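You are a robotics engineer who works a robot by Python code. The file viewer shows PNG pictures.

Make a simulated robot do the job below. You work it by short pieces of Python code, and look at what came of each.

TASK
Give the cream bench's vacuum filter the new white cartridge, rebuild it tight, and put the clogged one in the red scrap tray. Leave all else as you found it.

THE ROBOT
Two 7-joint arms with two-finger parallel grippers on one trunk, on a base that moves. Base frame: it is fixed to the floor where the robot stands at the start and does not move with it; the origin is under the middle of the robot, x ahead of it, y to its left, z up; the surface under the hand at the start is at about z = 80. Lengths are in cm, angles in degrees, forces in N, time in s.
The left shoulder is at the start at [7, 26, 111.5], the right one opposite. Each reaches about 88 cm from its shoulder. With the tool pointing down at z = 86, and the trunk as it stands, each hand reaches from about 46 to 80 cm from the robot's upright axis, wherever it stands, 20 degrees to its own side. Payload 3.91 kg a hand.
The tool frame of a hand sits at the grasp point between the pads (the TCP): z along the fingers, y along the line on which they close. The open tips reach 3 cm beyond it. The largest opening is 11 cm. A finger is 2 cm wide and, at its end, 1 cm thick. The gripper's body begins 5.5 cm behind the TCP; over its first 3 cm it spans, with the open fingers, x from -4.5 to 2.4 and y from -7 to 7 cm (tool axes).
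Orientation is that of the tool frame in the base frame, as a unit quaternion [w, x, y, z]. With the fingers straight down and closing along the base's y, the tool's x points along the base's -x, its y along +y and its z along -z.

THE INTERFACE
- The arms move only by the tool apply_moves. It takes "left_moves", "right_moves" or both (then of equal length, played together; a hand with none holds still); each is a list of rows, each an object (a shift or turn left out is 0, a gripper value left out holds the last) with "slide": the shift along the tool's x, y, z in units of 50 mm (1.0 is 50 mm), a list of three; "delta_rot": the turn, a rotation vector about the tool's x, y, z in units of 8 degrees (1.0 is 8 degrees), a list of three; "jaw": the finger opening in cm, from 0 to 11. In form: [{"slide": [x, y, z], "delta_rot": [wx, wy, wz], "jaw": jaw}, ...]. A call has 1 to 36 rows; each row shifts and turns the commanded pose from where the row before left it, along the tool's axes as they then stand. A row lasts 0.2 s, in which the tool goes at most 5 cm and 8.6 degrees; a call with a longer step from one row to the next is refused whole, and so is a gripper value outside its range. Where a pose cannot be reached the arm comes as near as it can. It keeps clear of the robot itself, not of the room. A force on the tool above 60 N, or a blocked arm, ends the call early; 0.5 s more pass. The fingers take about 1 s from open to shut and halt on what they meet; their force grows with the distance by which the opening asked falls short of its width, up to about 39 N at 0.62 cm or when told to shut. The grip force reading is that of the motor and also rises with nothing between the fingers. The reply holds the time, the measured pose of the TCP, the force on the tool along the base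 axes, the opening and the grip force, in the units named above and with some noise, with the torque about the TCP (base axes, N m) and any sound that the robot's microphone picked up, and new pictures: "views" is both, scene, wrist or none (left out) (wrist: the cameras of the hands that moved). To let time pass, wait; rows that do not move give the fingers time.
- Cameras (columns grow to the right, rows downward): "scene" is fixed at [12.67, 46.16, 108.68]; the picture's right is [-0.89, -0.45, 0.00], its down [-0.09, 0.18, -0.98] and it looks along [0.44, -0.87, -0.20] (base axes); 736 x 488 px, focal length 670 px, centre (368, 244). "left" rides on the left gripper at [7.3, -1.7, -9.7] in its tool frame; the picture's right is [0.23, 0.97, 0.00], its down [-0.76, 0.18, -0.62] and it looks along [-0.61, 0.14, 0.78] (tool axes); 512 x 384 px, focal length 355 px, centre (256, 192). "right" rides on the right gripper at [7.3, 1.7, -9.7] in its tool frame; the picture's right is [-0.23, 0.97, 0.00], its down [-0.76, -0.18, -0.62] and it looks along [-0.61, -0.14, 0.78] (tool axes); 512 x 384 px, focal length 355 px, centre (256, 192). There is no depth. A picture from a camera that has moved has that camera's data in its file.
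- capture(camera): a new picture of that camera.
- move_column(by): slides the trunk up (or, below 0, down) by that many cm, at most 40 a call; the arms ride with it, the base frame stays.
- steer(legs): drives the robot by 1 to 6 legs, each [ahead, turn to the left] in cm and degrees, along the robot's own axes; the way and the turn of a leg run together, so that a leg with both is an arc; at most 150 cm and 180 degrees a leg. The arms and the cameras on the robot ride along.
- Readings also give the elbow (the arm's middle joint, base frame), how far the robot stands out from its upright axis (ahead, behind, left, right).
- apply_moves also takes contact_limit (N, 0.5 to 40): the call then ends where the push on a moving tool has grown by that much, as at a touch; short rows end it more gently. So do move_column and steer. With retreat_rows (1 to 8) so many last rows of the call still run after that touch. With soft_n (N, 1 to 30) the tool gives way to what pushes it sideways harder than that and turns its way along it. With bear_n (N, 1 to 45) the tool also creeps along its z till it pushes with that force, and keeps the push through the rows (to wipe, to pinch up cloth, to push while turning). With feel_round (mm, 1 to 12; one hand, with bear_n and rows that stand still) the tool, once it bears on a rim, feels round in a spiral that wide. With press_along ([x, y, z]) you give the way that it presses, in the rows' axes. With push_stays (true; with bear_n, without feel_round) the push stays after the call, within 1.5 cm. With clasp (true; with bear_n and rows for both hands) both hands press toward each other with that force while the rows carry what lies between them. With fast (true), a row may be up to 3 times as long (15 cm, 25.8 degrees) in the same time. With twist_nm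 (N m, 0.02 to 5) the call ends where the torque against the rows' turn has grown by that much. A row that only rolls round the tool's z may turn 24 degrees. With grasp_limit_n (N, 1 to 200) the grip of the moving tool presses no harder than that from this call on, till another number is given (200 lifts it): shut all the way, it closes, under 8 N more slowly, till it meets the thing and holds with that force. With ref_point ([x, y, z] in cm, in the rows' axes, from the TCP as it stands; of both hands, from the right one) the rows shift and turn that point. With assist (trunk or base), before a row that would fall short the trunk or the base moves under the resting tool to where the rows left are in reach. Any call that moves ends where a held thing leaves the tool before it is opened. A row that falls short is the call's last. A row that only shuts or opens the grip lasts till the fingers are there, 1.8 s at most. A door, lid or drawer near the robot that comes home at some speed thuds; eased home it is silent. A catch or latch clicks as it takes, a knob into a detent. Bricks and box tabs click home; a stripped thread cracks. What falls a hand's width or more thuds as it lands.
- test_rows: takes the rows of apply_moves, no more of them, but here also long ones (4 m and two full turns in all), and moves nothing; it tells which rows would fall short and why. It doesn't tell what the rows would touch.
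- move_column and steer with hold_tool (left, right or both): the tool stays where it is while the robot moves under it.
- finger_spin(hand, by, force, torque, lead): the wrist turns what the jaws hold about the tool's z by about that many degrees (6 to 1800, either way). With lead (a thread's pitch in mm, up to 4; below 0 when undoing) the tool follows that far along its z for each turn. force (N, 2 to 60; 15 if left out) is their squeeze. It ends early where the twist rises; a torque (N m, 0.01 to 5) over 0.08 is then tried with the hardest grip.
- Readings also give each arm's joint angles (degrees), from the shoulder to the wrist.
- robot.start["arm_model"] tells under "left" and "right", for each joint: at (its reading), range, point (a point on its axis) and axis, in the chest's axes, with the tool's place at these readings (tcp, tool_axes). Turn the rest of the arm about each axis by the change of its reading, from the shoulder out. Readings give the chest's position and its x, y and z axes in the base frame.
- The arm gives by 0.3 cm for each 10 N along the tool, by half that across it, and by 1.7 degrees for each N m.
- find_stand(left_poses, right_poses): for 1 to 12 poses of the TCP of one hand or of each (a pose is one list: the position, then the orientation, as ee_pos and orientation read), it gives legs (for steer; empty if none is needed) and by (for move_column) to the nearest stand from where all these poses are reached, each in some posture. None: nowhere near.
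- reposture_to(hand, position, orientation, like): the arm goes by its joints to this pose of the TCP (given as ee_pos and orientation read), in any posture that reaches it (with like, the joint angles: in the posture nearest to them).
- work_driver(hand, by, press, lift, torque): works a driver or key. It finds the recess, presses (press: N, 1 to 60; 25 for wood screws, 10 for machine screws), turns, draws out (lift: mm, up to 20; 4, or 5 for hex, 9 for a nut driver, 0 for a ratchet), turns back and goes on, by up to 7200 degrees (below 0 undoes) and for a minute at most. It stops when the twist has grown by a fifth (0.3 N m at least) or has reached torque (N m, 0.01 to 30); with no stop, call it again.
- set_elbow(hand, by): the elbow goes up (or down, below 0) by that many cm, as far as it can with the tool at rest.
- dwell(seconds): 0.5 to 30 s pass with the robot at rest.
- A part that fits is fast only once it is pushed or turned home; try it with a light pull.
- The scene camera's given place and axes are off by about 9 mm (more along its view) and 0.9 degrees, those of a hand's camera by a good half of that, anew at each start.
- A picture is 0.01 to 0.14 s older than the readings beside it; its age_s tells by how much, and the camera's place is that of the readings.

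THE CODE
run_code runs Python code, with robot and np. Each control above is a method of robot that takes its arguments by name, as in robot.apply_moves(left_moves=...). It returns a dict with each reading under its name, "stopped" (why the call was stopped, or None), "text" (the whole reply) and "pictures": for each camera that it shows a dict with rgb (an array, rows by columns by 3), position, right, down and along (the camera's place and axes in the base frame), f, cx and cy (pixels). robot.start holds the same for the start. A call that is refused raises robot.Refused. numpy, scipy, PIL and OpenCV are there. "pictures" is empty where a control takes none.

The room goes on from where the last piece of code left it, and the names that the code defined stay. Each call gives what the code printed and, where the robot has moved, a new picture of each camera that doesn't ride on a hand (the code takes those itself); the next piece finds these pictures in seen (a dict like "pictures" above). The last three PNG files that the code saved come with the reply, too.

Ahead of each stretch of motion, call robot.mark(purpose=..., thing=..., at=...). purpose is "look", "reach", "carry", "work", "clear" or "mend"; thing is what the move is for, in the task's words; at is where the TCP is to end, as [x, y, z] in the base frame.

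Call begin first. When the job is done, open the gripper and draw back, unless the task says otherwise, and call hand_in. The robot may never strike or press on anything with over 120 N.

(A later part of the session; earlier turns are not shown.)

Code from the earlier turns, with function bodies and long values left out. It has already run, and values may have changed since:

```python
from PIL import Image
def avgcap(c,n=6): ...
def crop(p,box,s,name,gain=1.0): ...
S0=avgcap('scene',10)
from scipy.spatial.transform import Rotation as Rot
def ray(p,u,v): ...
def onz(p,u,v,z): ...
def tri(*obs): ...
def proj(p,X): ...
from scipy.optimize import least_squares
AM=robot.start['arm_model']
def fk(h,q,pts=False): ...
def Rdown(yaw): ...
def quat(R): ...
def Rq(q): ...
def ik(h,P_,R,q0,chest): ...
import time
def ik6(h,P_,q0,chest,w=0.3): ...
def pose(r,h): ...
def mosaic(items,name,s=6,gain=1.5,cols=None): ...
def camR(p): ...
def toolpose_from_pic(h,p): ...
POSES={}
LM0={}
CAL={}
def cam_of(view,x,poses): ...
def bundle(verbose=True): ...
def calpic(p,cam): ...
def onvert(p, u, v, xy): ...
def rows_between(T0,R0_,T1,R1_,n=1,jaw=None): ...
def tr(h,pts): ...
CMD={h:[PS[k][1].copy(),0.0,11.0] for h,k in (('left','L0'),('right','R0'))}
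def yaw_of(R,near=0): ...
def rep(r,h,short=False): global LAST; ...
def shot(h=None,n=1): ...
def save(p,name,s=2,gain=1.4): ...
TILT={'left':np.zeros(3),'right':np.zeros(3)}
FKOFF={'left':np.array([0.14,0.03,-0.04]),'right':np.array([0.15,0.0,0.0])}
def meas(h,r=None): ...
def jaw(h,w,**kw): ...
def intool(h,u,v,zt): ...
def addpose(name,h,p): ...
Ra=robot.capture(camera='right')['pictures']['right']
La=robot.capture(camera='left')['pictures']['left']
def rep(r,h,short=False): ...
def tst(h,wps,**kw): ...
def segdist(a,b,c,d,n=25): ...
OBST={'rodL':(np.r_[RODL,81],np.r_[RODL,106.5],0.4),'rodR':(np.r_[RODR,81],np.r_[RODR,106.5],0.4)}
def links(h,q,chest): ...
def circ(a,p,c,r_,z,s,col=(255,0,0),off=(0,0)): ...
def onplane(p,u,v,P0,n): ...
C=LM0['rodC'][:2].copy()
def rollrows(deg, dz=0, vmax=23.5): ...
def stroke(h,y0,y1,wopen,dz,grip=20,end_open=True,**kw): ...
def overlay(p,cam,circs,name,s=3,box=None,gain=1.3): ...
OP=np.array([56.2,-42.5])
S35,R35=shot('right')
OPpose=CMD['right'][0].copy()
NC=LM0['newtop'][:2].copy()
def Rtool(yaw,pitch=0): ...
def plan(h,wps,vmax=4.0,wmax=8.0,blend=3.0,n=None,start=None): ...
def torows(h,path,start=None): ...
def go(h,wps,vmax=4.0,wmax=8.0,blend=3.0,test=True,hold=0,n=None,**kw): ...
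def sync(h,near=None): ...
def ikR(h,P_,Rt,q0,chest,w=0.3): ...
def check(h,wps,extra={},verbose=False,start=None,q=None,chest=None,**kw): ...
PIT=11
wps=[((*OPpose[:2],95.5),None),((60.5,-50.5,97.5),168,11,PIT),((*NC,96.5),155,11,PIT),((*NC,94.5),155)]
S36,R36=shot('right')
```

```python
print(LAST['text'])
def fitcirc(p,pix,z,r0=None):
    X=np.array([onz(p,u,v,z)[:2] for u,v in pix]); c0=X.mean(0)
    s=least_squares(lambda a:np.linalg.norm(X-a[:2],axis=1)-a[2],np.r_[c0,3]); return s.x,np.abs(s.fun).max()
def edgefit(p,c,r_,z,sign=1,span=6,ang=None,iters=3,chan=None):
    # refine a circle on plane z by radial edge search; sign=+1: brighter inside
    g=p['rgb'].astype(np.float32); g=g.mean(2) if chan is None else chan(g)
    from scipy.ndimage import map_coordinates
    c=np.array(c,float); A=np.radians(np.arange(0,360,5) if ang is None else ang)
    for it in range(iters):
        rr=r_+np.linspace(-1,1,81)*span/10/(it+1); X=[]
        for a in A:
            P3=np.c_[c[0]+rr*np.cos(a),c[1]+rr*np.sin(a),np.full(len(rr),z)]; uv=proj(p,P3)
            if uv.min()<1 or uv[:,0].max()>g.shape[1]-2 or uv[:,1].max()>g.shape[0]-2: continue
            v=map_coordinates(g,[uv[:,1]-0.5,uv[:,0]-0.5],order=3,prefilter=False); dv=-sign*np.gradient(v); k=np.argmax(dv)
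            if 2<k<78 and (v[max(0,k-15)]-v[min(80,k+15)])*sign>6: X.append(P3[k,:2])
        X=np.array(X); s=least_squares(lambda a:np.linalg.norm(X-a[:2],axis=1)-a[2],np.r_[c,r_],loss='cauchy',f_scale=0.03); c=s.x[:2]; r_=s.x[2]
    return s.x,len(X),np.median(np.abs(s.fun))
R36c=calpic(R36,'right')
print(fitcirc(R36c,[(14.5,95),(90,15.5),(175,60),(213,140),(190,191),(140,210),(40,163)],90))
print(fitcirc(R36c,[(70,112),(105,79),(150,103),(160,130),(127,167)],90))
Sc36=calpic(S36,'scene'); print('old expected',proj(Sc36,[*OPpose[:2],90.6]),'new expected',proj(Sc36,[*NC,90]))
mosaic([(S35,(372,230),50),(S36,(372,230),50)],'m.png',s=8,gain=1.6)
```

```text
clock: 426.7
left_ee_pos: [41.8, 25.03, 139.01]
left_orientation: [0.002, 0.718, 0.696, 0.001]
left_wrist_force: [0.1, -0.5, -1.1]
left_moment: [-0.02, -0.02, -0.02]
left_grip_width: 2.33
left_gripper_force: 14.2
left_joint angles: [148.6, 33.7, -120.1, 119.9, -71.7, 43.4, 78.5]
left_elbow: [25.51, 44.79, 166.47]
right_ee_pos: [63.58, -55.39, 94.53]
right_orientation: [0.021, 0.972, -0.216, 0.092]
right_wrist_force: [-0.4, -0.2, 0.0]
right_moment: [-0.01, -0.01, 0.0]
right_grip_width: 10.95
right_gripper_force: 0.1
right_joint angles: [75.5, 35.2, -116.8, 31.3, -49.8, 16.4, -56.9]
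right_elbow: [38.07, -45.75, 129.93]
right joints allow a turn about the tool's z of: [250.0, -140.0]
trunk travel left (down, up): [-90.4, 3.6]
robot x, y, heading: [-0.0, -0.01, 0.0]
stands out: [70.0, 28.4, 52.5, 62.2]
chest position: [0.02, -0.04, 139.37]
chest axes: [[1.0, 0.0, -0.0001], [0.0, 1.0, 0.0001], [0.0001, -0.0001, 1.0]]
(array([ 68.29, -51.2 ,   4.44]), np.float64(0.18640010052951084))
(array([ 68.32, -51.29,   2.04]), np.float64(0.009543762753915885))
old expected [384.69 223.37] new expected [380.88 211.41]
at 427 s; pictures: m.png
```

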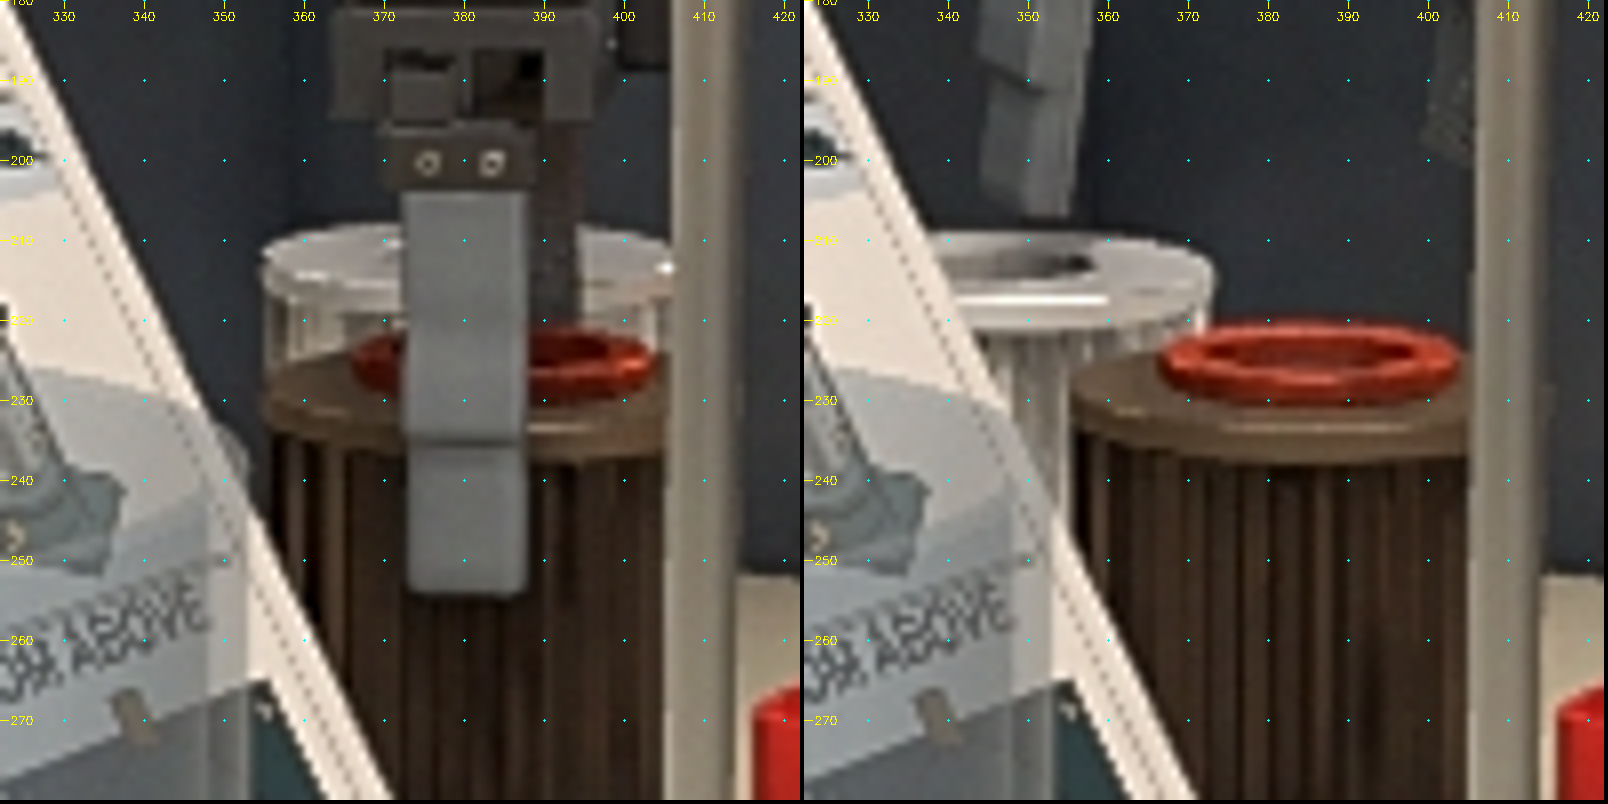

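```python
NC=np.array([68.3,-51.25]); qn=np.array(LAST['right_joint angles'])
for cz in (139.4,134.9,129.4,124):
    print(cz,[(pit,)+(lambda t:(np.round(t[0][[2,3]]).tolist(),round(t[1],2)))(ikR('right',np.r_[NC,90.3],Rtool(157,pit),qn,np.array([0,0,cz]))) for pit in (11,13,15,17,19)])
for pit in (13,15,17,19):
    print(pit,tst('right',[((*NC,95),157,11,pit),((*NC,90.2),157)]))
```

```text
139.4 [(11, [-147.0, 12.0], np.float64(1.29)), (13, [-147.0, 12.0], np.float64(0.76)), (15, [-147.0, 13.0], np.float64(0.25)), (17, [-140.0, 16.0], np.float64(0.05)), (19, [-128.0, 18.0], np.float64(0.03))]
134.9 [(11, [-146.0, 17.0], np.float64(0.04)), (13, [-136.0, 19.0], np.float64(0.03)), (15, [-123.0, 21.0], np.float64(0.02)), (17, [-108.0, 23.0], np.float64(0.01)), (19, [-92.0, 27.0], np.float64(0.0))]
129.4 [(11, [-126.0, 22.0], np.float64(0.02)), (13, [-113.0, 25.0], np.float64(0.01)), (15, [-101.0, 30.0], np.float64(0.0)), (17, [-95.0, 36.0], np.float64(0.0)), (19, [-92.0, 40.0], np.float64(0.0))]
124 [(11, [-115.0, 29.0], np.float64(0.01)), (13, [-109.0, 34.0], np.float64(0.0)), (15, [-105.0, 40.0], np.float64(0.0)), (17, [-103.0, 45.0], np.float64(0.0)), (19, [-100.0, 49.0], np.float64(0.0))]
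13 right hand would fall short: row 2 (row 2: joint 3 at its end (1 is at the shoulder); short by 1.8 cm and 0.0 degrees; another posture of the arm reaches the last pose; with assist the robot looks for a place from which the rows are in reach)
15 right hand would fall short: row 2 (row 2: joint 3 at its end (1 is at the shoulder); short by 0.5 cm and 0.0 degrees; another posture of the arm reaches the last pose; with assist the robot looks for a place from which the rows are in reach)
17 every row is in reach
19 every row is in reach
at 427 s; pictures: scene
```

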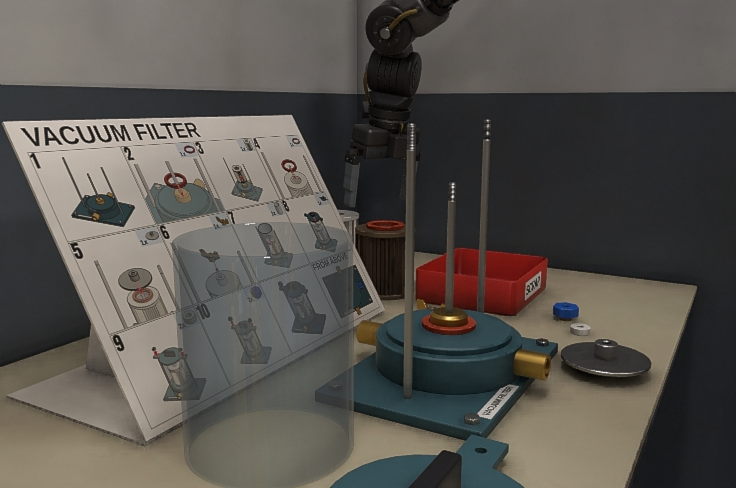

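```python
S37,R37=shot('right'); time.sleep(1.5); S38,R38=shot('right')
mosaic([(S36,(360,230),40),(S37,(360,230),40),(S38,(360,230),40)],'m.png',s=7,gain=1.6)
Image.fromarray(np.hstack([R36['rgb'],R37['rgb'],R38['rgb']])).save('r.png')
```

```text
at 427 s; pictures: m.png, r.png
```

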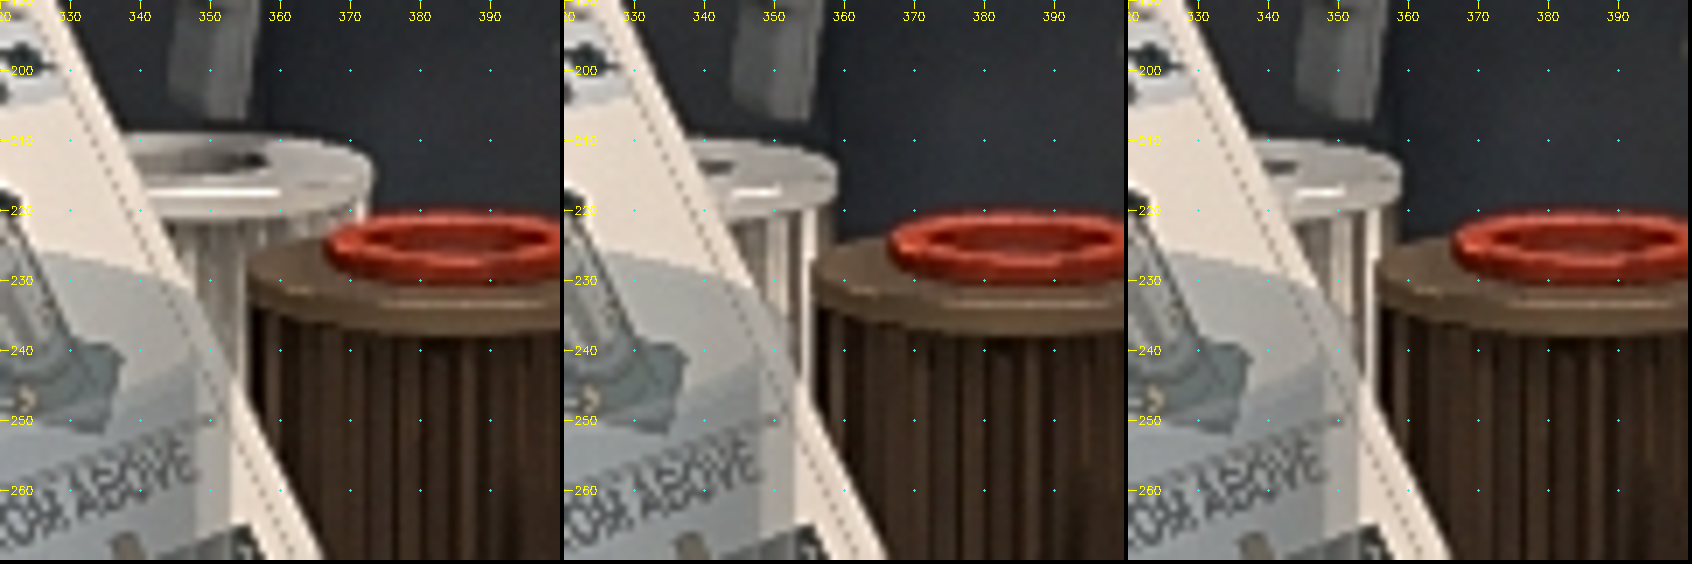

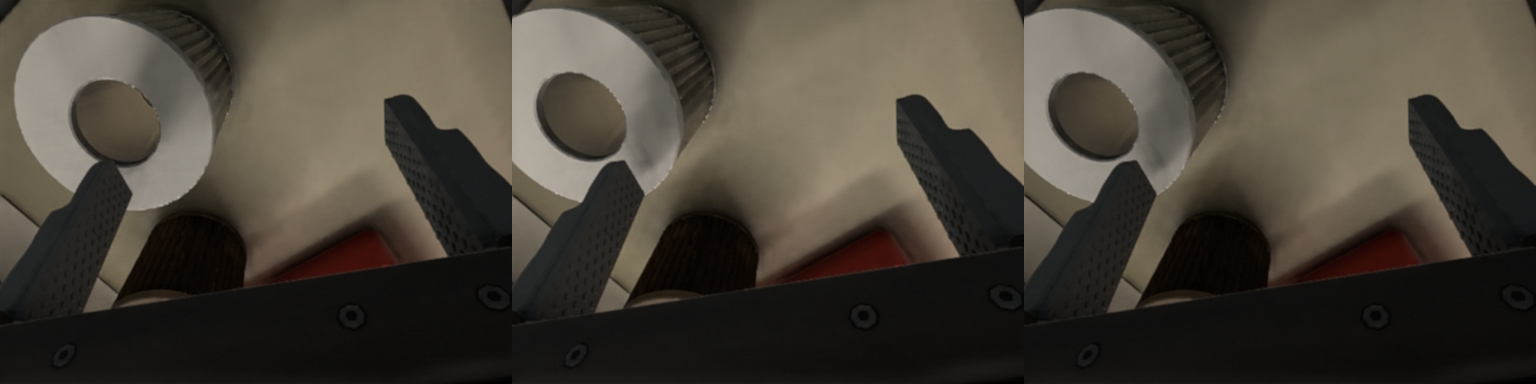

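```python
r=robot.dwell(seconds=1.5); rep(r,'right')
S39,R39=shot('right'); print(np.abs(R39['rgb'].astype(float)-R38['rgb']).mean(),np.abs(R37['rgb'].astype(float)-R38['rgb']).mean(),np.abs(R36['rgb'].astype(float)-R38['rgb']).mean())
def calpose(p,h,T,R):
    q=dict(p); o,Rc,_,_,_=cam_of('x',CAL,{'x':(h,T,R)}); q['position']=o;q['right']=Rc[:,0];q['down']=Rc[:,1];q['along']=Rc[:,2]; return q
T,R=meas('right'); T=(T+POSES['R36'][1])/2; R39c=calpose(R39,'right',T,R)
c0,_=fitcirc(R39c,[(25,107),(62,72),(100,90),(114,128),(82,161)],90); print(c0)
print(edgefit(R39c,c0[:2],2.04,90,sign=-1,span=4),edgefit(R39c,c0[:2],4.4,90,sign=1,span=4))
NC=edgefit(R39c,c0[:2],2.04,90,sign=-1,span=4)[0][:2]
overlay(R39c,None,[(NC,4.42,90,(0,255,0)),(NC,2.04,90,(0,255,255))],'r.png',s=4,box=(0,0,300,280),gain=1.3)
for cz in (134.4,129.4,124.4):
    print(cz,[(pit,)+(lambda t:(np.round(t[0][[2,3]]).tolist(),round(t[1],2)))(ikR('right',np.r_[NC,90.3],Rtool(159,pit),qn,np.array([0,0,cz]))) for pit in (11,13,15,17,19)])
```

```text
t=428.5 right pos[ 63.58 -55.39  94.53] fk[ 63.56 -55.4   94.53] cmd[ 63.52 -55.7   94.5 ] yaw 155.1 tilt[ 9.84 -4.63] F[0.1, -0.7, -0.3] M[-0.03, 0.0, 0.01] w=10.95 gf=0.0 q=[75.6, 35.3, -116.8, 31.4, -49.8, 16.3, -56.9] chest=[0.03, -0.03, 139.37] stop=None
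    ['left_mean force: [0.22, 0.04, -0.01]', 'right_mean force: [0.15, -0.01, -0.03]']
    elbow [38.07, -45.75, 129.93] out [70.0, 28.4, 52.5, 62.2]
7.035513983832465 8.06492445203993 11.0382080078125
[ 69.7  -49.84   2.03]
(array([ 69.69, -49.76,   2.04]), 72, np.float64(0.01931987330909246)) (array([ 69.69, -49.76,   4.45]), 44, np.float64(0.017166094392578213))
134.4 [(11, [-147.0, 14.0], np.float64(0.43)), (13, [-144.0, 17.0], np.float64(0.04)), (15, [-133.0, 19.0], np.float64(0.03)), (17, [-120.0, 21.0], np.float64(0.02)), (19, [-104.0, 24.0], np.float64(0.01))]
129.4 [(11, [-137.0, 21.0], np.float64(0.03)), (13, [-125.0, 22.0], np.float64(0.02)), (15, [-111.0, 25.0], np.float64(0.01)), (17, [-99.0, 30.0], np.float64(0.0)), (19, [-92.0, 35.0], np.float64(0.0))]
124.4 [(11, [-126.0, 24.0], np.float64(0.01)), (13, [-113.0, 28.0], np.float64(0.01)), (15, [-106.0, 33.0], np.float64(0.0)), (17, [-102.0, 39.0], np.float64(0.0)), (19, [-99.0, 44.0], np.float64(0.0))]
at 428 s; pictures: scene, r.png
```

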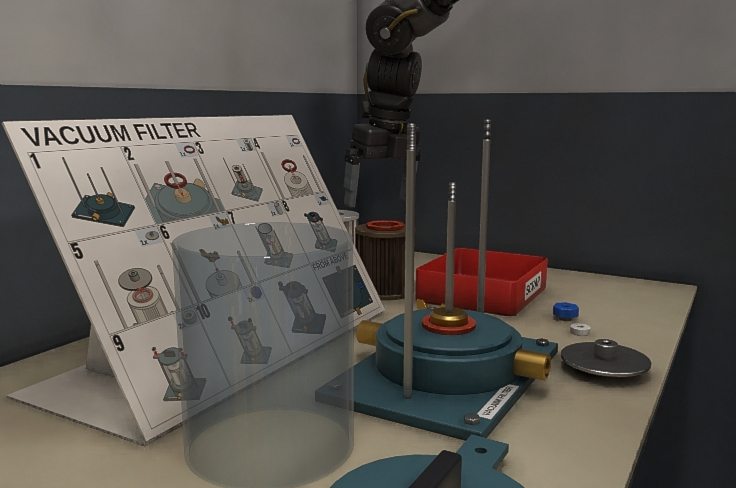

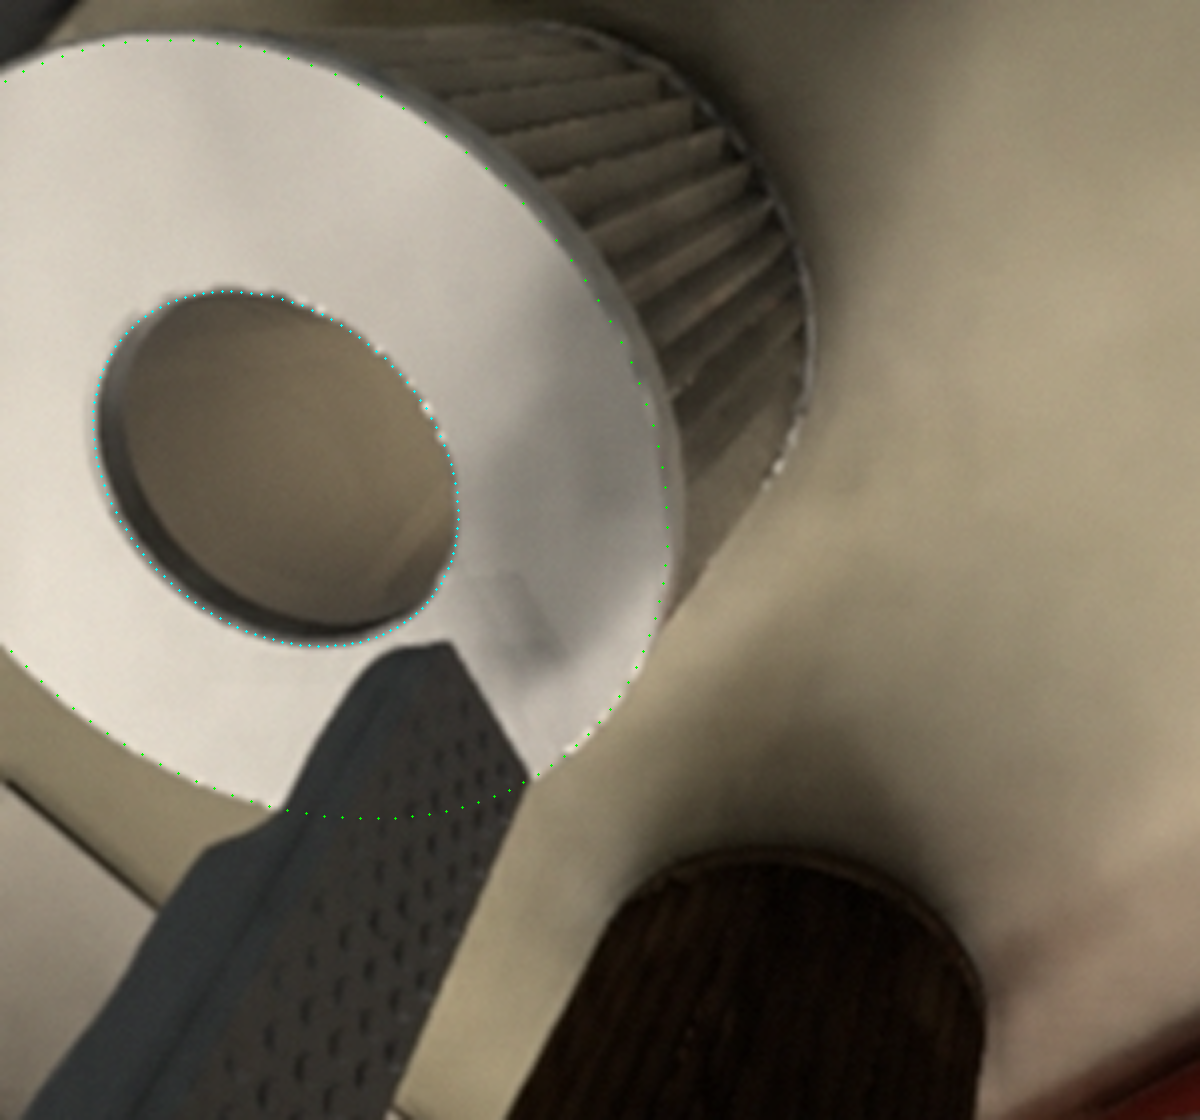

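```python
Sc=calpic(S0,'scene'); Rac=calpic(Ra,'right'); Lac=calpic(La,'left')
for zz in (109.5,110.3):
    print(zz,onz(Lac,511,178,zz),onz(Lac,403,306,zz),onz(Rac,0,61,zz),onz(Rac,156,300,zz))
print(onvert(Sc,357.5,94,(77.5,-72)),onz(Rac,207,209,80),onz(Rac,400,179,80),onz(Lac,470,0,80),onz(Lac,392,150,80))
PIT=14
wps=[((66,-53,98.5),153,11,13),((*NC,99.5),152,11,PIT)]
check('right',wps,blend=3,vmax=2.0); print(tst('right',wps))
```

```text
109.5 [ 81.12  10.97 109.5 ] [ 79.75 -20.15 109.5 ] [ 33.65 -71.41 109.5 ] [ 66.95 -72.61 109.5 ]
110.3 [ 80.29  11.42 110.3 ] [ 78.94 -19.07 110.3 ] [ 33.53 -70.8  110.3 ] [ 65.92 -71.96 110.3 ]
(np.float64(109.9), np.float64(0.48)) [ 76.61 -71.82  80.  ] [ 78.48 -30.8   80.  ] [80.34 27.82 80.  ] [79.81 -3.29 80.  ]
elbow y min -45.2 joint margin 20 err 0.02 end q [  80.   24. -123.   22.  -53.   21.  -50.] {}
every row is in reach
at 428 s; pictures: scene
```

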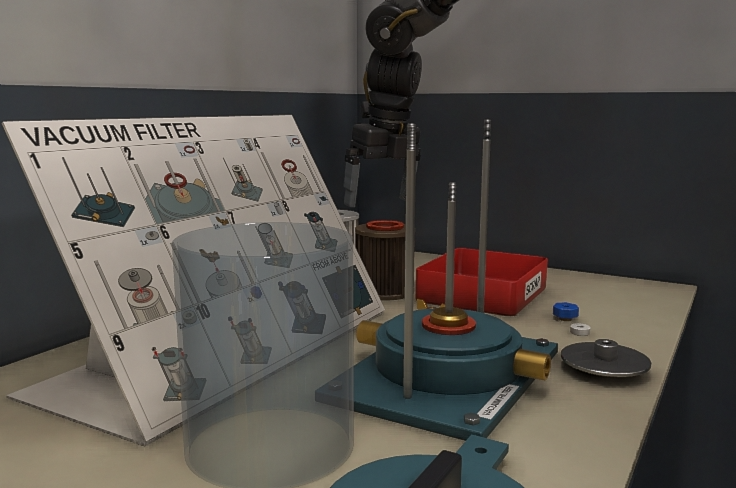

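```python
sync('right')
robot.mark(purpose='reach',thing='new white cartridge',at=[*NC,90.3])
r=go('right',wps,blend=3,vmax=2.0,hold=1)
S40,R40=shot('right'); T,R=meas('right'); R40c=calpose(R40,'right',T,R)
f1=edgefit(R40c,NC,2.04,90,sign=-1,span=6); print(T,f1,edgefit(R40c,NC,4.45,90,sign=1,span=6))
overlay(R40c,None,[(f1[0][:2],4.45,90,(0,255,0)),(f1[0][:2],2.04,90,(0,255,255))],'r.png',s=2,gain=1.2)
```

```text
sync right [ 63.57 -55.43  94.55] 155.1 [-0.02  0.06 -0.01]
t=430.4 right pos[ 69.61 -49.56  99.41] fk[ 69.69 -49.68  99.42] cmd[ 69.69 -49.76  99.5 ] yaw 151.8 tilt[12.09 -6.91] F[0.3, -0.1, -0.8] M[-0.02, 0.0, -0.02] w=10.95 gf=0.1 q=[79.2, 23.1, -121.9, 18.9, -53.8, 21.1, -51.5] chest=[0.05, 0.02, 139.37] stop=None
    ["right joints allow a turn about the tool's z of: [220.0, -140.0]"]
    elbow [41.91, -38.67, 131.29] out [75.3, 28.4, 52.6, 56.4]
[ 69.66 -49.68  99.42] (array([ 69.66, -49.78,   2.01]), 72, np.float64(0.009500794781224231)) (array([ 69.65, -49.78,   4.44]), 72, np.float64(0.010600865700337359))
at 430 s; pictures: scene, r.png
```

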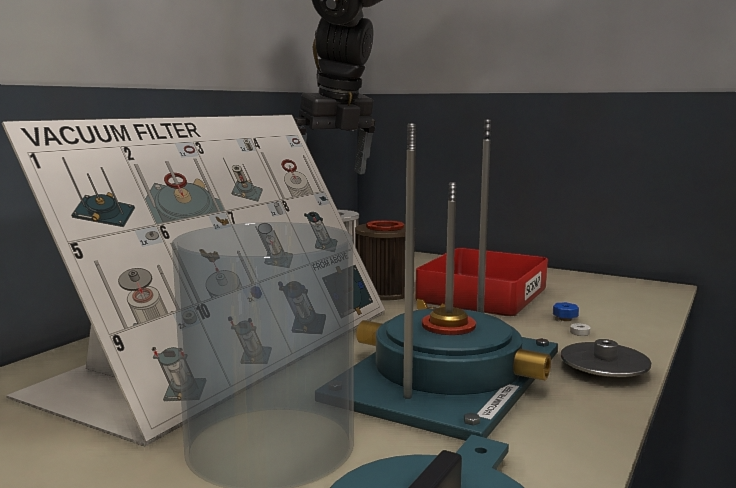

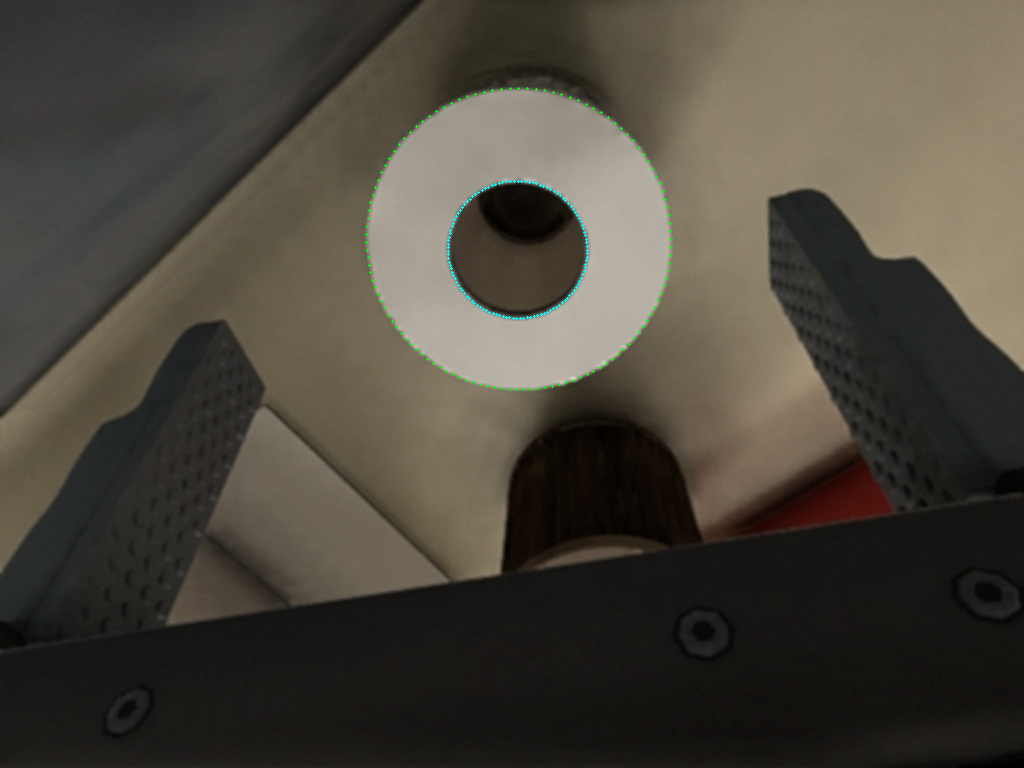

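```python
NC=f1[0][:2].copy()
r=robot.move_column(by=-9.2,contact_limit=6); CMD['right'][0]=CMD['right'][0]+[0,0,-9.2]; CMD['left'][0]=CMD['left'][0]+[0,0,-9.2]; rep(r,'right')
assert not r['stopped']
S41,R41=shot('right'); T,R=meas('right'); R41c=calpose(R41,'right',T,R)
f1=edgefit(R41c,NC,2.02,90,sign=-1,span=6); print(T,f1)
xh=Rdown(152)[:2,0]; d=f1[0][:2]-0.3*xh-T[:2]; print(d)
assert np.abs(d).max()<0.7
r=go('right',[(CMD['right'][0]+np.r_[d,90.1-T[2]],None,9.9)],vmax=0.6)
r=jaw('right',0,grasp_limit_n=20)
S42,R42=shot('right'); NEWgrip=meas('right'); R42c=calpose(R42,'right',*NEWgrip)
f2=edgefit(R42c,NC,2.02,90,sign=-1,span=5); print(NEWgrip[0],f2)
overlay(R42c,None,[(f2[0][:2],4.45,90,(0,255,0)),(f2[0][:2],2.02,90,(0,255,255))],'r.png',s=2,gain=1.2)
```

```text
t=436.6 right pos[ 69.76 -49.67  90.21] fk[ 69.72 -49.59  90.21] cmd[ 69.69 -49.76  90.3 ] yaw 151.9 tilt[12.21 -6.92] F[-0.2, 0.4, -0.6] M[0.01, -0.04, -0.01] w=10.95 gf=0.0 q=[79.1, 22.7, -123.6, 18.6, -52.9, 22.4, -50.4] chest=[-0.02, 0.04, 130.3] stop=None
    elbow [41.76, -38.33, 122.01] out [75.3, 28.4, 52.6, 56.4]
[ 69.78 -49.69  90.23] (array([ 69.73, -49.77,   2.03]), 72, np.float64(0.01412253482654724))
[-0.31  0.06]
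t=437.7 right pos[ 69.48 -49.52  90.02] fk[ 69.48 -49.49  90.06] cmd[ 69.38 -49.7   90.17] yaw 152.1 tilt[12.11 -6.89] F[0.0, -0.1, -0.6] M[0.0, 0.01, -0.01] w=9.87 gf=0.0 q=[79.3, 24.1, -120.2, 21.2, -53.9, 18.8, -51.4] chest=[-0.01, 0.04, 130.3] stop=None
    ["right joints allow a turn about the tool's z of: [230.0, -140.0]"]
    elbow [41.56, -38.8, 122.22] out [75.1, 28.4, 52.6, 55.7]
t=438.5 right pos[ 69.59 -49.63  90.16] fk[ 69.51 -49.48  90.11] cmd[ 69.38 -49.7   90.17] yaw 152.0 tilt[12.14 -6.78] F[0.0, 0.6, 0.4] M[0.09, 0.04, 0.0] w=8.96 gf=19.2 q=[79.3, 23.9, -120.5, 20.8, -53.9, 19.3, -51.4] chest=[-0.02, 0.01, 130.3] stop=None
    ['left_mean force: [-0.38, 0.02, 0.16]', 'right_mean force: [-0.12, 0.12, -0.22]', "right joints allow a turn about the tool's z of: [230.0, -140.0]"]
    elbow [42.01, -38.96, 122.36] out [75.1, 28.4, 52.5, 55.5]
[ 69.49 -49.61  90.14] (array([ 69.69, -49.7 ,   2.04]), 72, np.float64(0.013116011803674388))
at 439 s; pictures: scene, r.png
```

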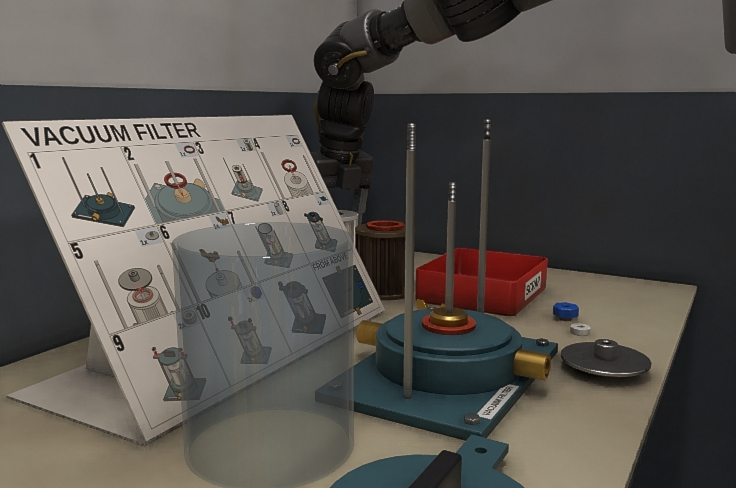

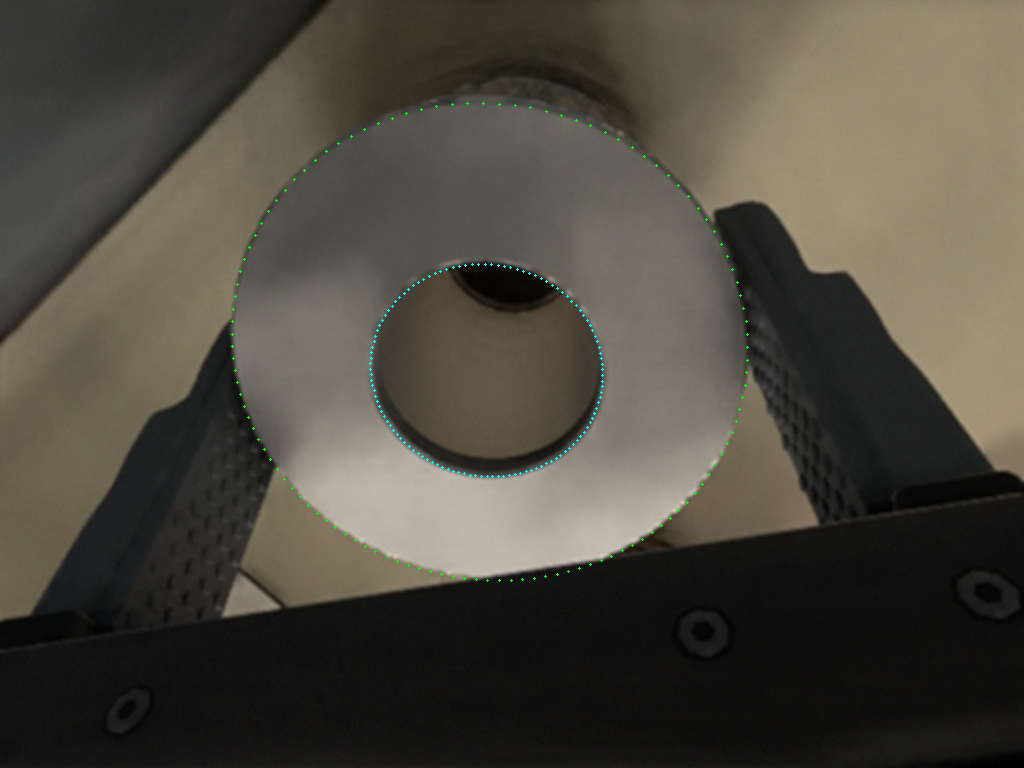

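```python
offN=Rdown(152)[:2,:2].T@(f2[0][:2]-NEWgrip[0][:2]); print(offN)
YN=128; CN=C-Rdown(YN)[:2,:2]@offN
robot.mark(purpose='carry',thing='new white cartridge into the vacuum filter',at=[*CN,96.1])
r=robot.move_column(by=10.5); CMD['right'][0]=CMD['right'][0]+[0,0,10.5]; CMD['left'][0]=CMD['left'][0]+[0,0,10.5]; rep(r,'right')
sync('right')
wps=[((61,-47.5,107),148),((48,-24,113),134),((*CN,113),YN),((*CN,111.5),YN)]
check('right',wps+[((*CN,96.1),YN)],blend=[5,5,1.2,1],vmax=2.8)
r=go('right',wps,blend=[5,5,1.2],vmax=2.8,hold=1)
S43,R43=shot('right'); save(R43,'r.png'); crop(S43,(370,40,540,380),4,'s.png',1.6)
```

```text
[ 0.22 -0.01]
t=440.5 right pos[ 69.47 -49.52 100.49] fk[ 69.51 -49.51 100.39] cmd[ 69.38 -49.7  100.67] yaw 152.1 tilt[12.01 -6.86] F[-0.1, 1.0, -0.7] M[0.01, -0.04, -0.03] w=8.96 gf=18.9 q=[79.8, 24.7, -120.2, 22.7, -54.0, 18.2, -50.9] chest=[0.1, 0.03, 140.5] stop=None
    elbow [41.77, -39.41, 132.85] out [75.1, 28.4, 52.5, 55.5]
sync right [ 69.49 -49.54 100.47] 152.0 [-0.37  0.23 -0.11]
elbow y min -51.8 joint margin 4 err 0.01 end q [  85.    5. -132.  121.  -69.  -29.   79.] {('wrist', 'rodL'): (4.4, [36.0, -17.0, 96.0]), ('neck', 'rodL'): (2.9, [36.0, -17.0, 96.0]), ('body', 'rodL'): (0.1, [36.0, -17.0, 96.0]), ('cam', 'rodR'): (2.2, [36.0, -17.0, 96.0])}
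t=445.3 right pos[ 35.82 -17.05 111.57] fk[ 35.88 -16.97 111.56] cmd[ 36.03 -16.85 111.5 ] yaw 128.1 tilt[  8.41 -10.54] F[0.4, -0.2, -1.9] M[-0.03, 0.0, -0.01] w=8.96 gf=18.9 q=[108.1, 5.7, -123.7, 139.7, -69.2, -11.0, 89.6] chest=[0.05, 0.12, 140.84] stop=None
    ["right joints allow a turn about the tool's z of: [80.0, -260.0]"]
    elbow [43.54, -27.23, 151.01] out [51.3, 28.4, 52.6, 35.6]
at 445 s; pictures: scene, r.png, s.png
```

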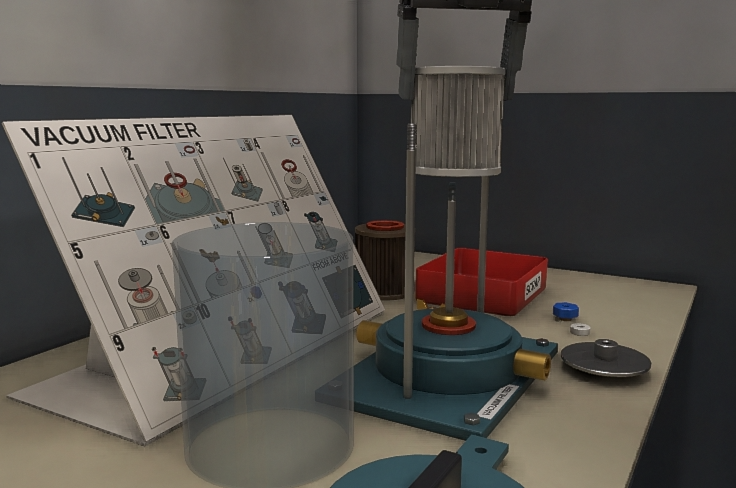

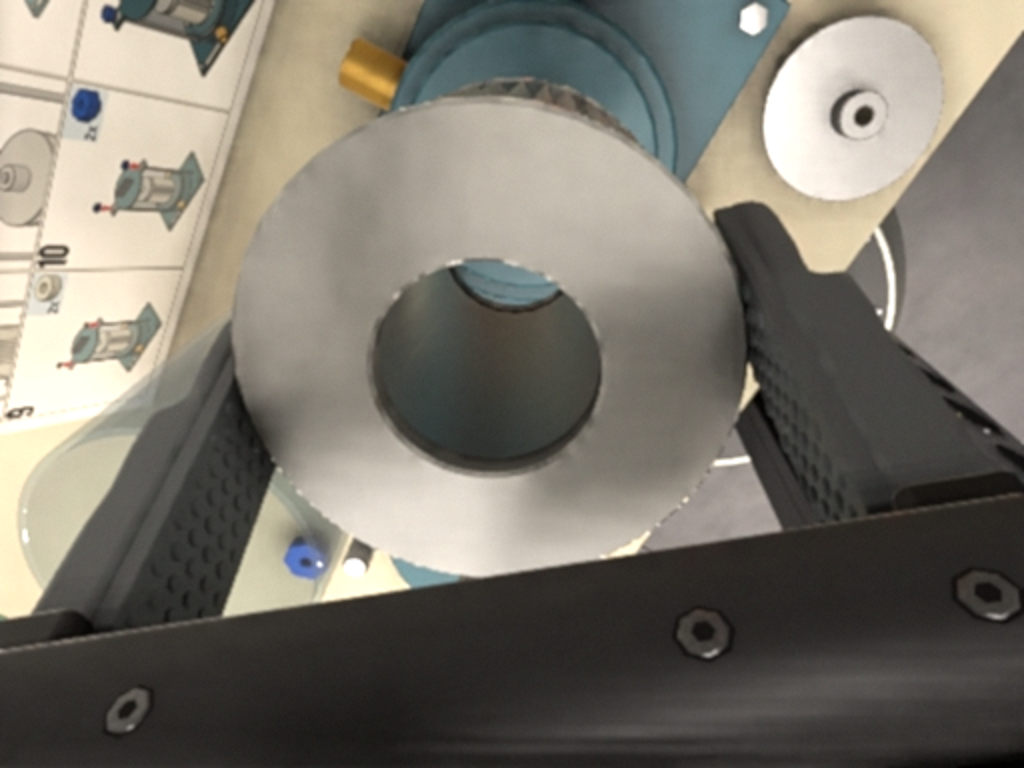

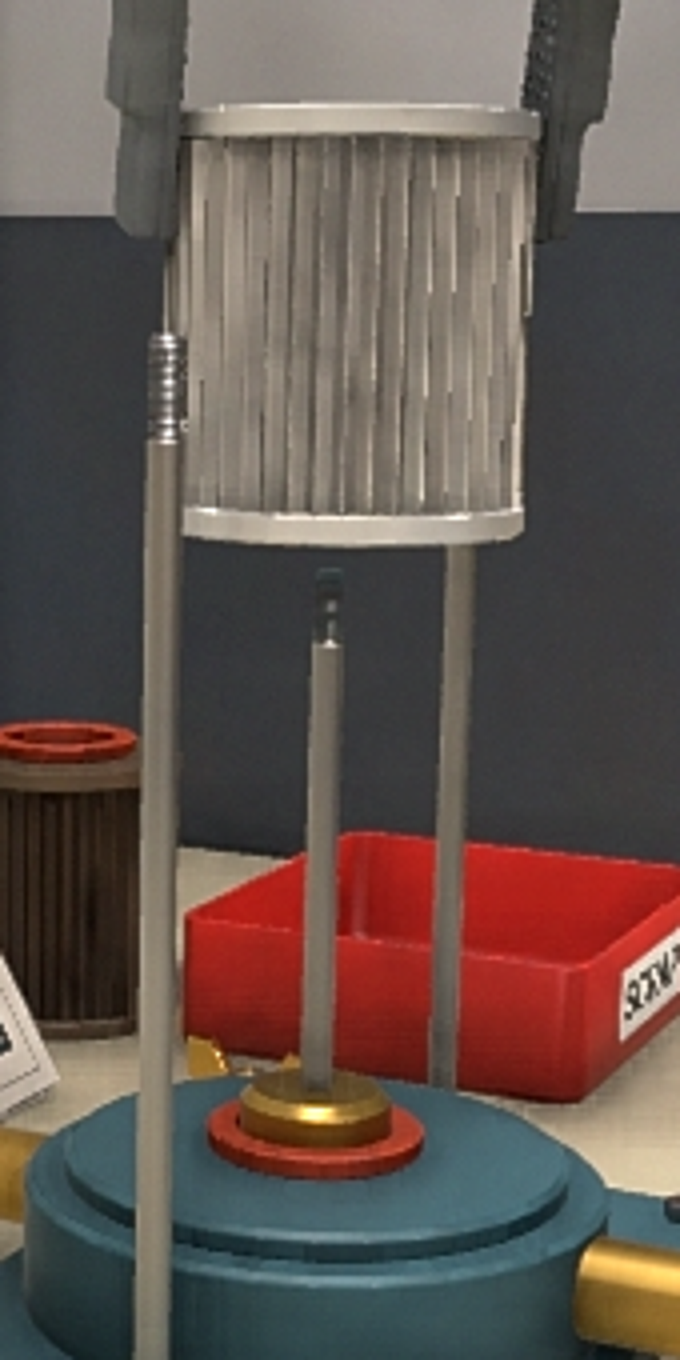

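```python
def measR(h,r=None):
    r=r or LAST; T1,R1=pose(r,h); p,Rf=fk(h,r[h+'_joint angles']); A=np.array(r['chest axes']).T
    T2,R2=toolpose_from_pic(h,robot.capture(camera=h)['pictures'][h])
    return [np.round(np.degrees(x[:2,2]),2) for x in (R1,A@Rf,R2)]
print(measR('right'))
def meas(h,r=None):
    r=r or LAST; T1,R1=pose(r,h); T2,R2=toolpose_from_pic(h,robot.capture(camera=h)['pictures'][h])
    p,Rf=fk(h,r[h+'_joint angles']); A=np.array(r['chest axes']).T; T3=np.array(r['chest position'])+A@p+FKOFF[h]
    return (T1+T2+T3)/3,Rot.from_matrix([R1,R2,A@Rf]).mean().as_matrix()
FKOFF['right']=np.array([0.04,-0.07,0.0])
T,R=meas('right'); Rg=NEWgrip[1]; axis_t=Rg.T@np.array([0,0,1.]); bot_t=Rg.T@(np.r_[f2[0][:2],80.0]-NEWgrip[0])
print('axis',np.degrees((R@axis_t)[:2]),'bottom',T+R@bot_t,'C',C)
# make the commanded orientation stand the cartridge upright
up=R@axis_t; corr=np.cross(up,[0,0,1.]); TILT['right']=-corr
Rn=Rot.from_rotvec(corr).as_matrix()@R; d=np.r_[C,88.2]-(T+Rn@bot_t); print(d)
p0=CMD['right'][0]
r=go('right',[(p0+[d[0],d[1],-3],None),(p0+d,None)],vmax=2.0,blend=1,hold=1,contact_limit=4)
T,R=meas('right'); print('axis',np.degrees((R@axis_t)[:2]),'bottom',T+R@bot_t)
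S44,R44=shot('right'); save(R44,'r.png')
b=T+R@bot_t
overlay(S44,'scene',[(C,4.45,b[2],(0,255,0)),(C,4.45,b[2]+10,(0,255,0)),(C,2.8,86.0,(0,255,255))],'s.png',s=5,box=(370,100,540,350),gain=1.6)
```

```text
[array([  8.41, -10.54]), array([  8.47, -10.67]), array([  8.51, -10.65])]
axis [-0.08 -0.47] bottom [ 36.04 -17.18 101.42] C [ 36.17 -17.02]
[  0.14   0.24 -13.22]
t=451.2 right pos[ 36.   -16.89  98.44] fk[ 36.1  -16.68  98.4 ] cmd[ 36.17 -16.62  98.28] yaw 128.3 tilt[  8.73 -10.93] F[0.7, -0.8, -0.7] M[0.03, 0.01, -0.01] w=8.96 gf=19.1 q=[88.8, 3.3, -133.3, 123.8, -67.7, -26.5, 81.2] chest=[0.1, 0.07, 140.82] stop=None
    ["right joints allow a turn about the tool's z of: [90.0, -250.0]"]
    elbow [44.99, -26.01, 138.21] out [52.0, 28.4, 52.5, 34.0]
axis [-0.27 -0.07] bottom [ 36.24 -16.99  88.26]
at 451 s; pictures: scene, r.png, s.png
```

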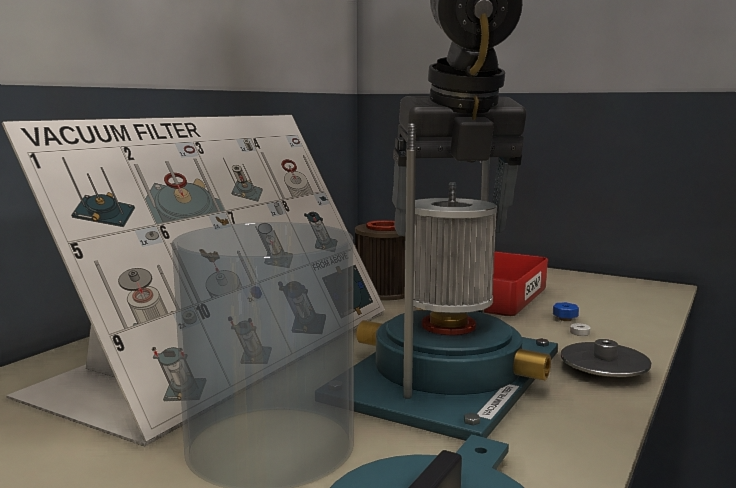

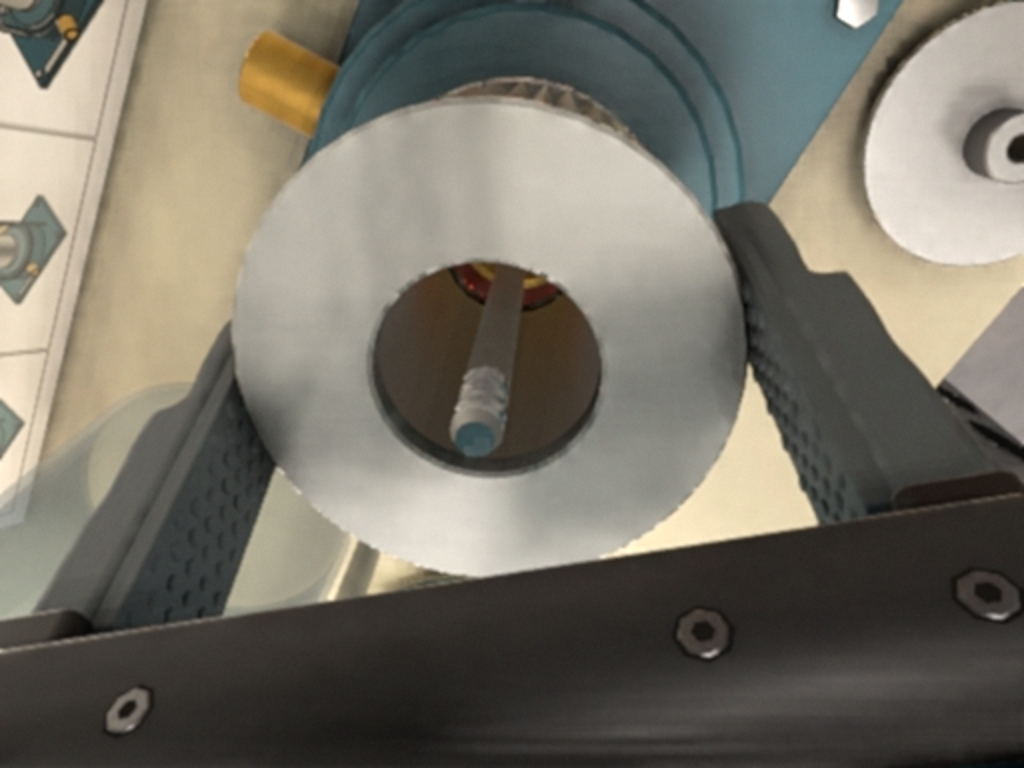

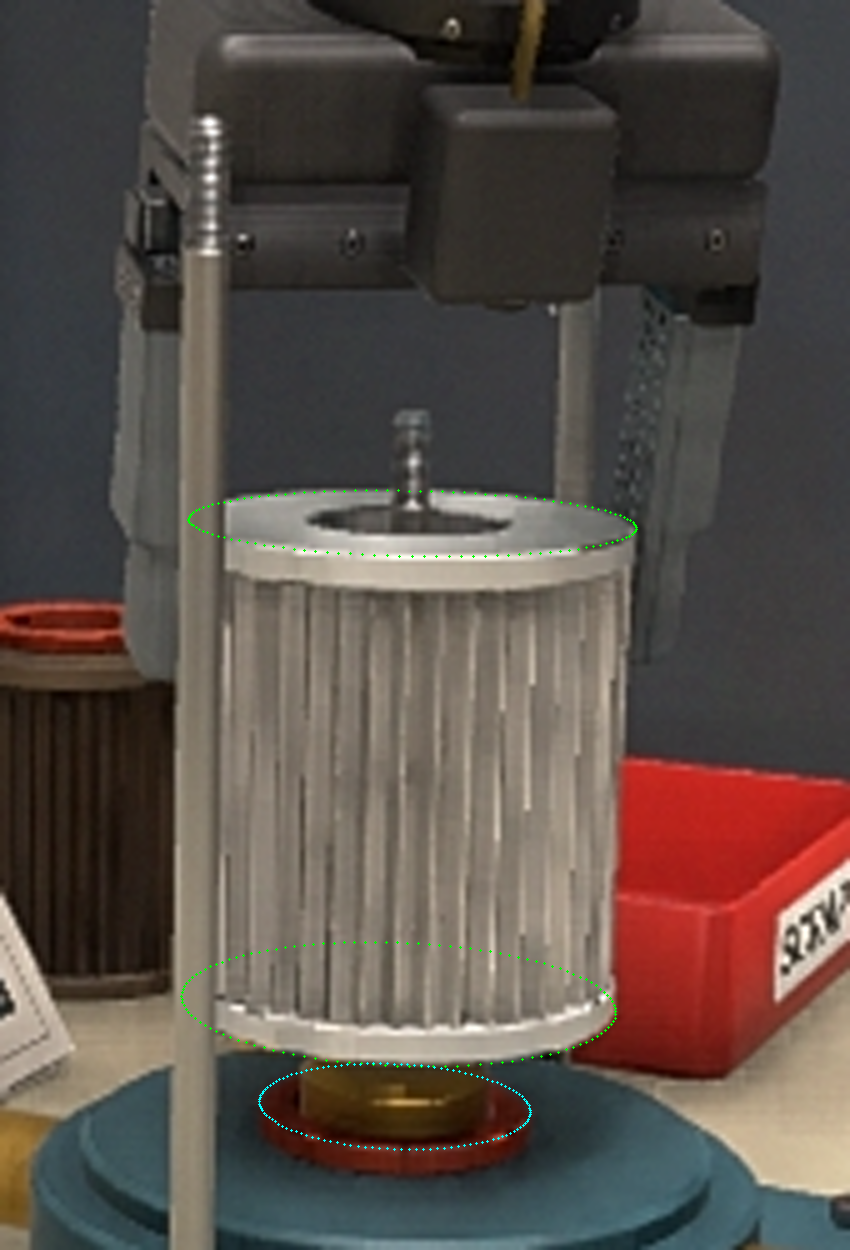

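```python
r=go('right',[(CMD['right'][0]+[-0.04,0,-2.7],None)],vmax=0.3,contact_limit=5)
T,R=meas('right'); print('axis',np.degrees((R@axis_t)[:2]),'bottom',T+R@bot_t)
S45,R45=shot('right')
overlay(S45,'scene',[(C,4.45,86,(0,255,0)),(C,4.45,96,(0,255,0))],'s.png',s=5,box=(370,100,540,350),gain=1.6)
```

```text
t=453.9 right pos[ 36.07 -16.85  96.09] fk[ 35.97 -16.85  96.08] cmd[ 36.13 -16.62  95.58] yaw 128.3 tilt[  8.68 -11.03] F[0.6, -0.2, -0.8] M[-0.02, 0.06, 0.01] w=8.96 gf=18.9 q=[85.7, 3.5, -134.3, 120.4, -66.8, -28.3, 78.6] chest=[0.0, -0.08, 140.74] stop=stopped in row 11 (right hand): the force on the tool changed by as much as was asked; the commanded pose now lies on the row's line, as far along as the tool got
    ["right joints allow a turn about the tool's z of: [90.0, -250.0]", "stopped in row 11 (right hand): the force on the tool changed by as much as was asked; the commanded pose now lies on the row's line, as far along as the tool got"]
    elbow [44.4, -25.85, 136.06] out [51.9, 28.4, 52.5, 34.1]
sync right [ 36.03 -16.89  96.11] 128.2 [-0.13 -0.02 -0.02]
axis [-0.21 -0.05] bottom [ 36.21 -17.05  85.97]
at 454 s; pictures: scene, s.png
```

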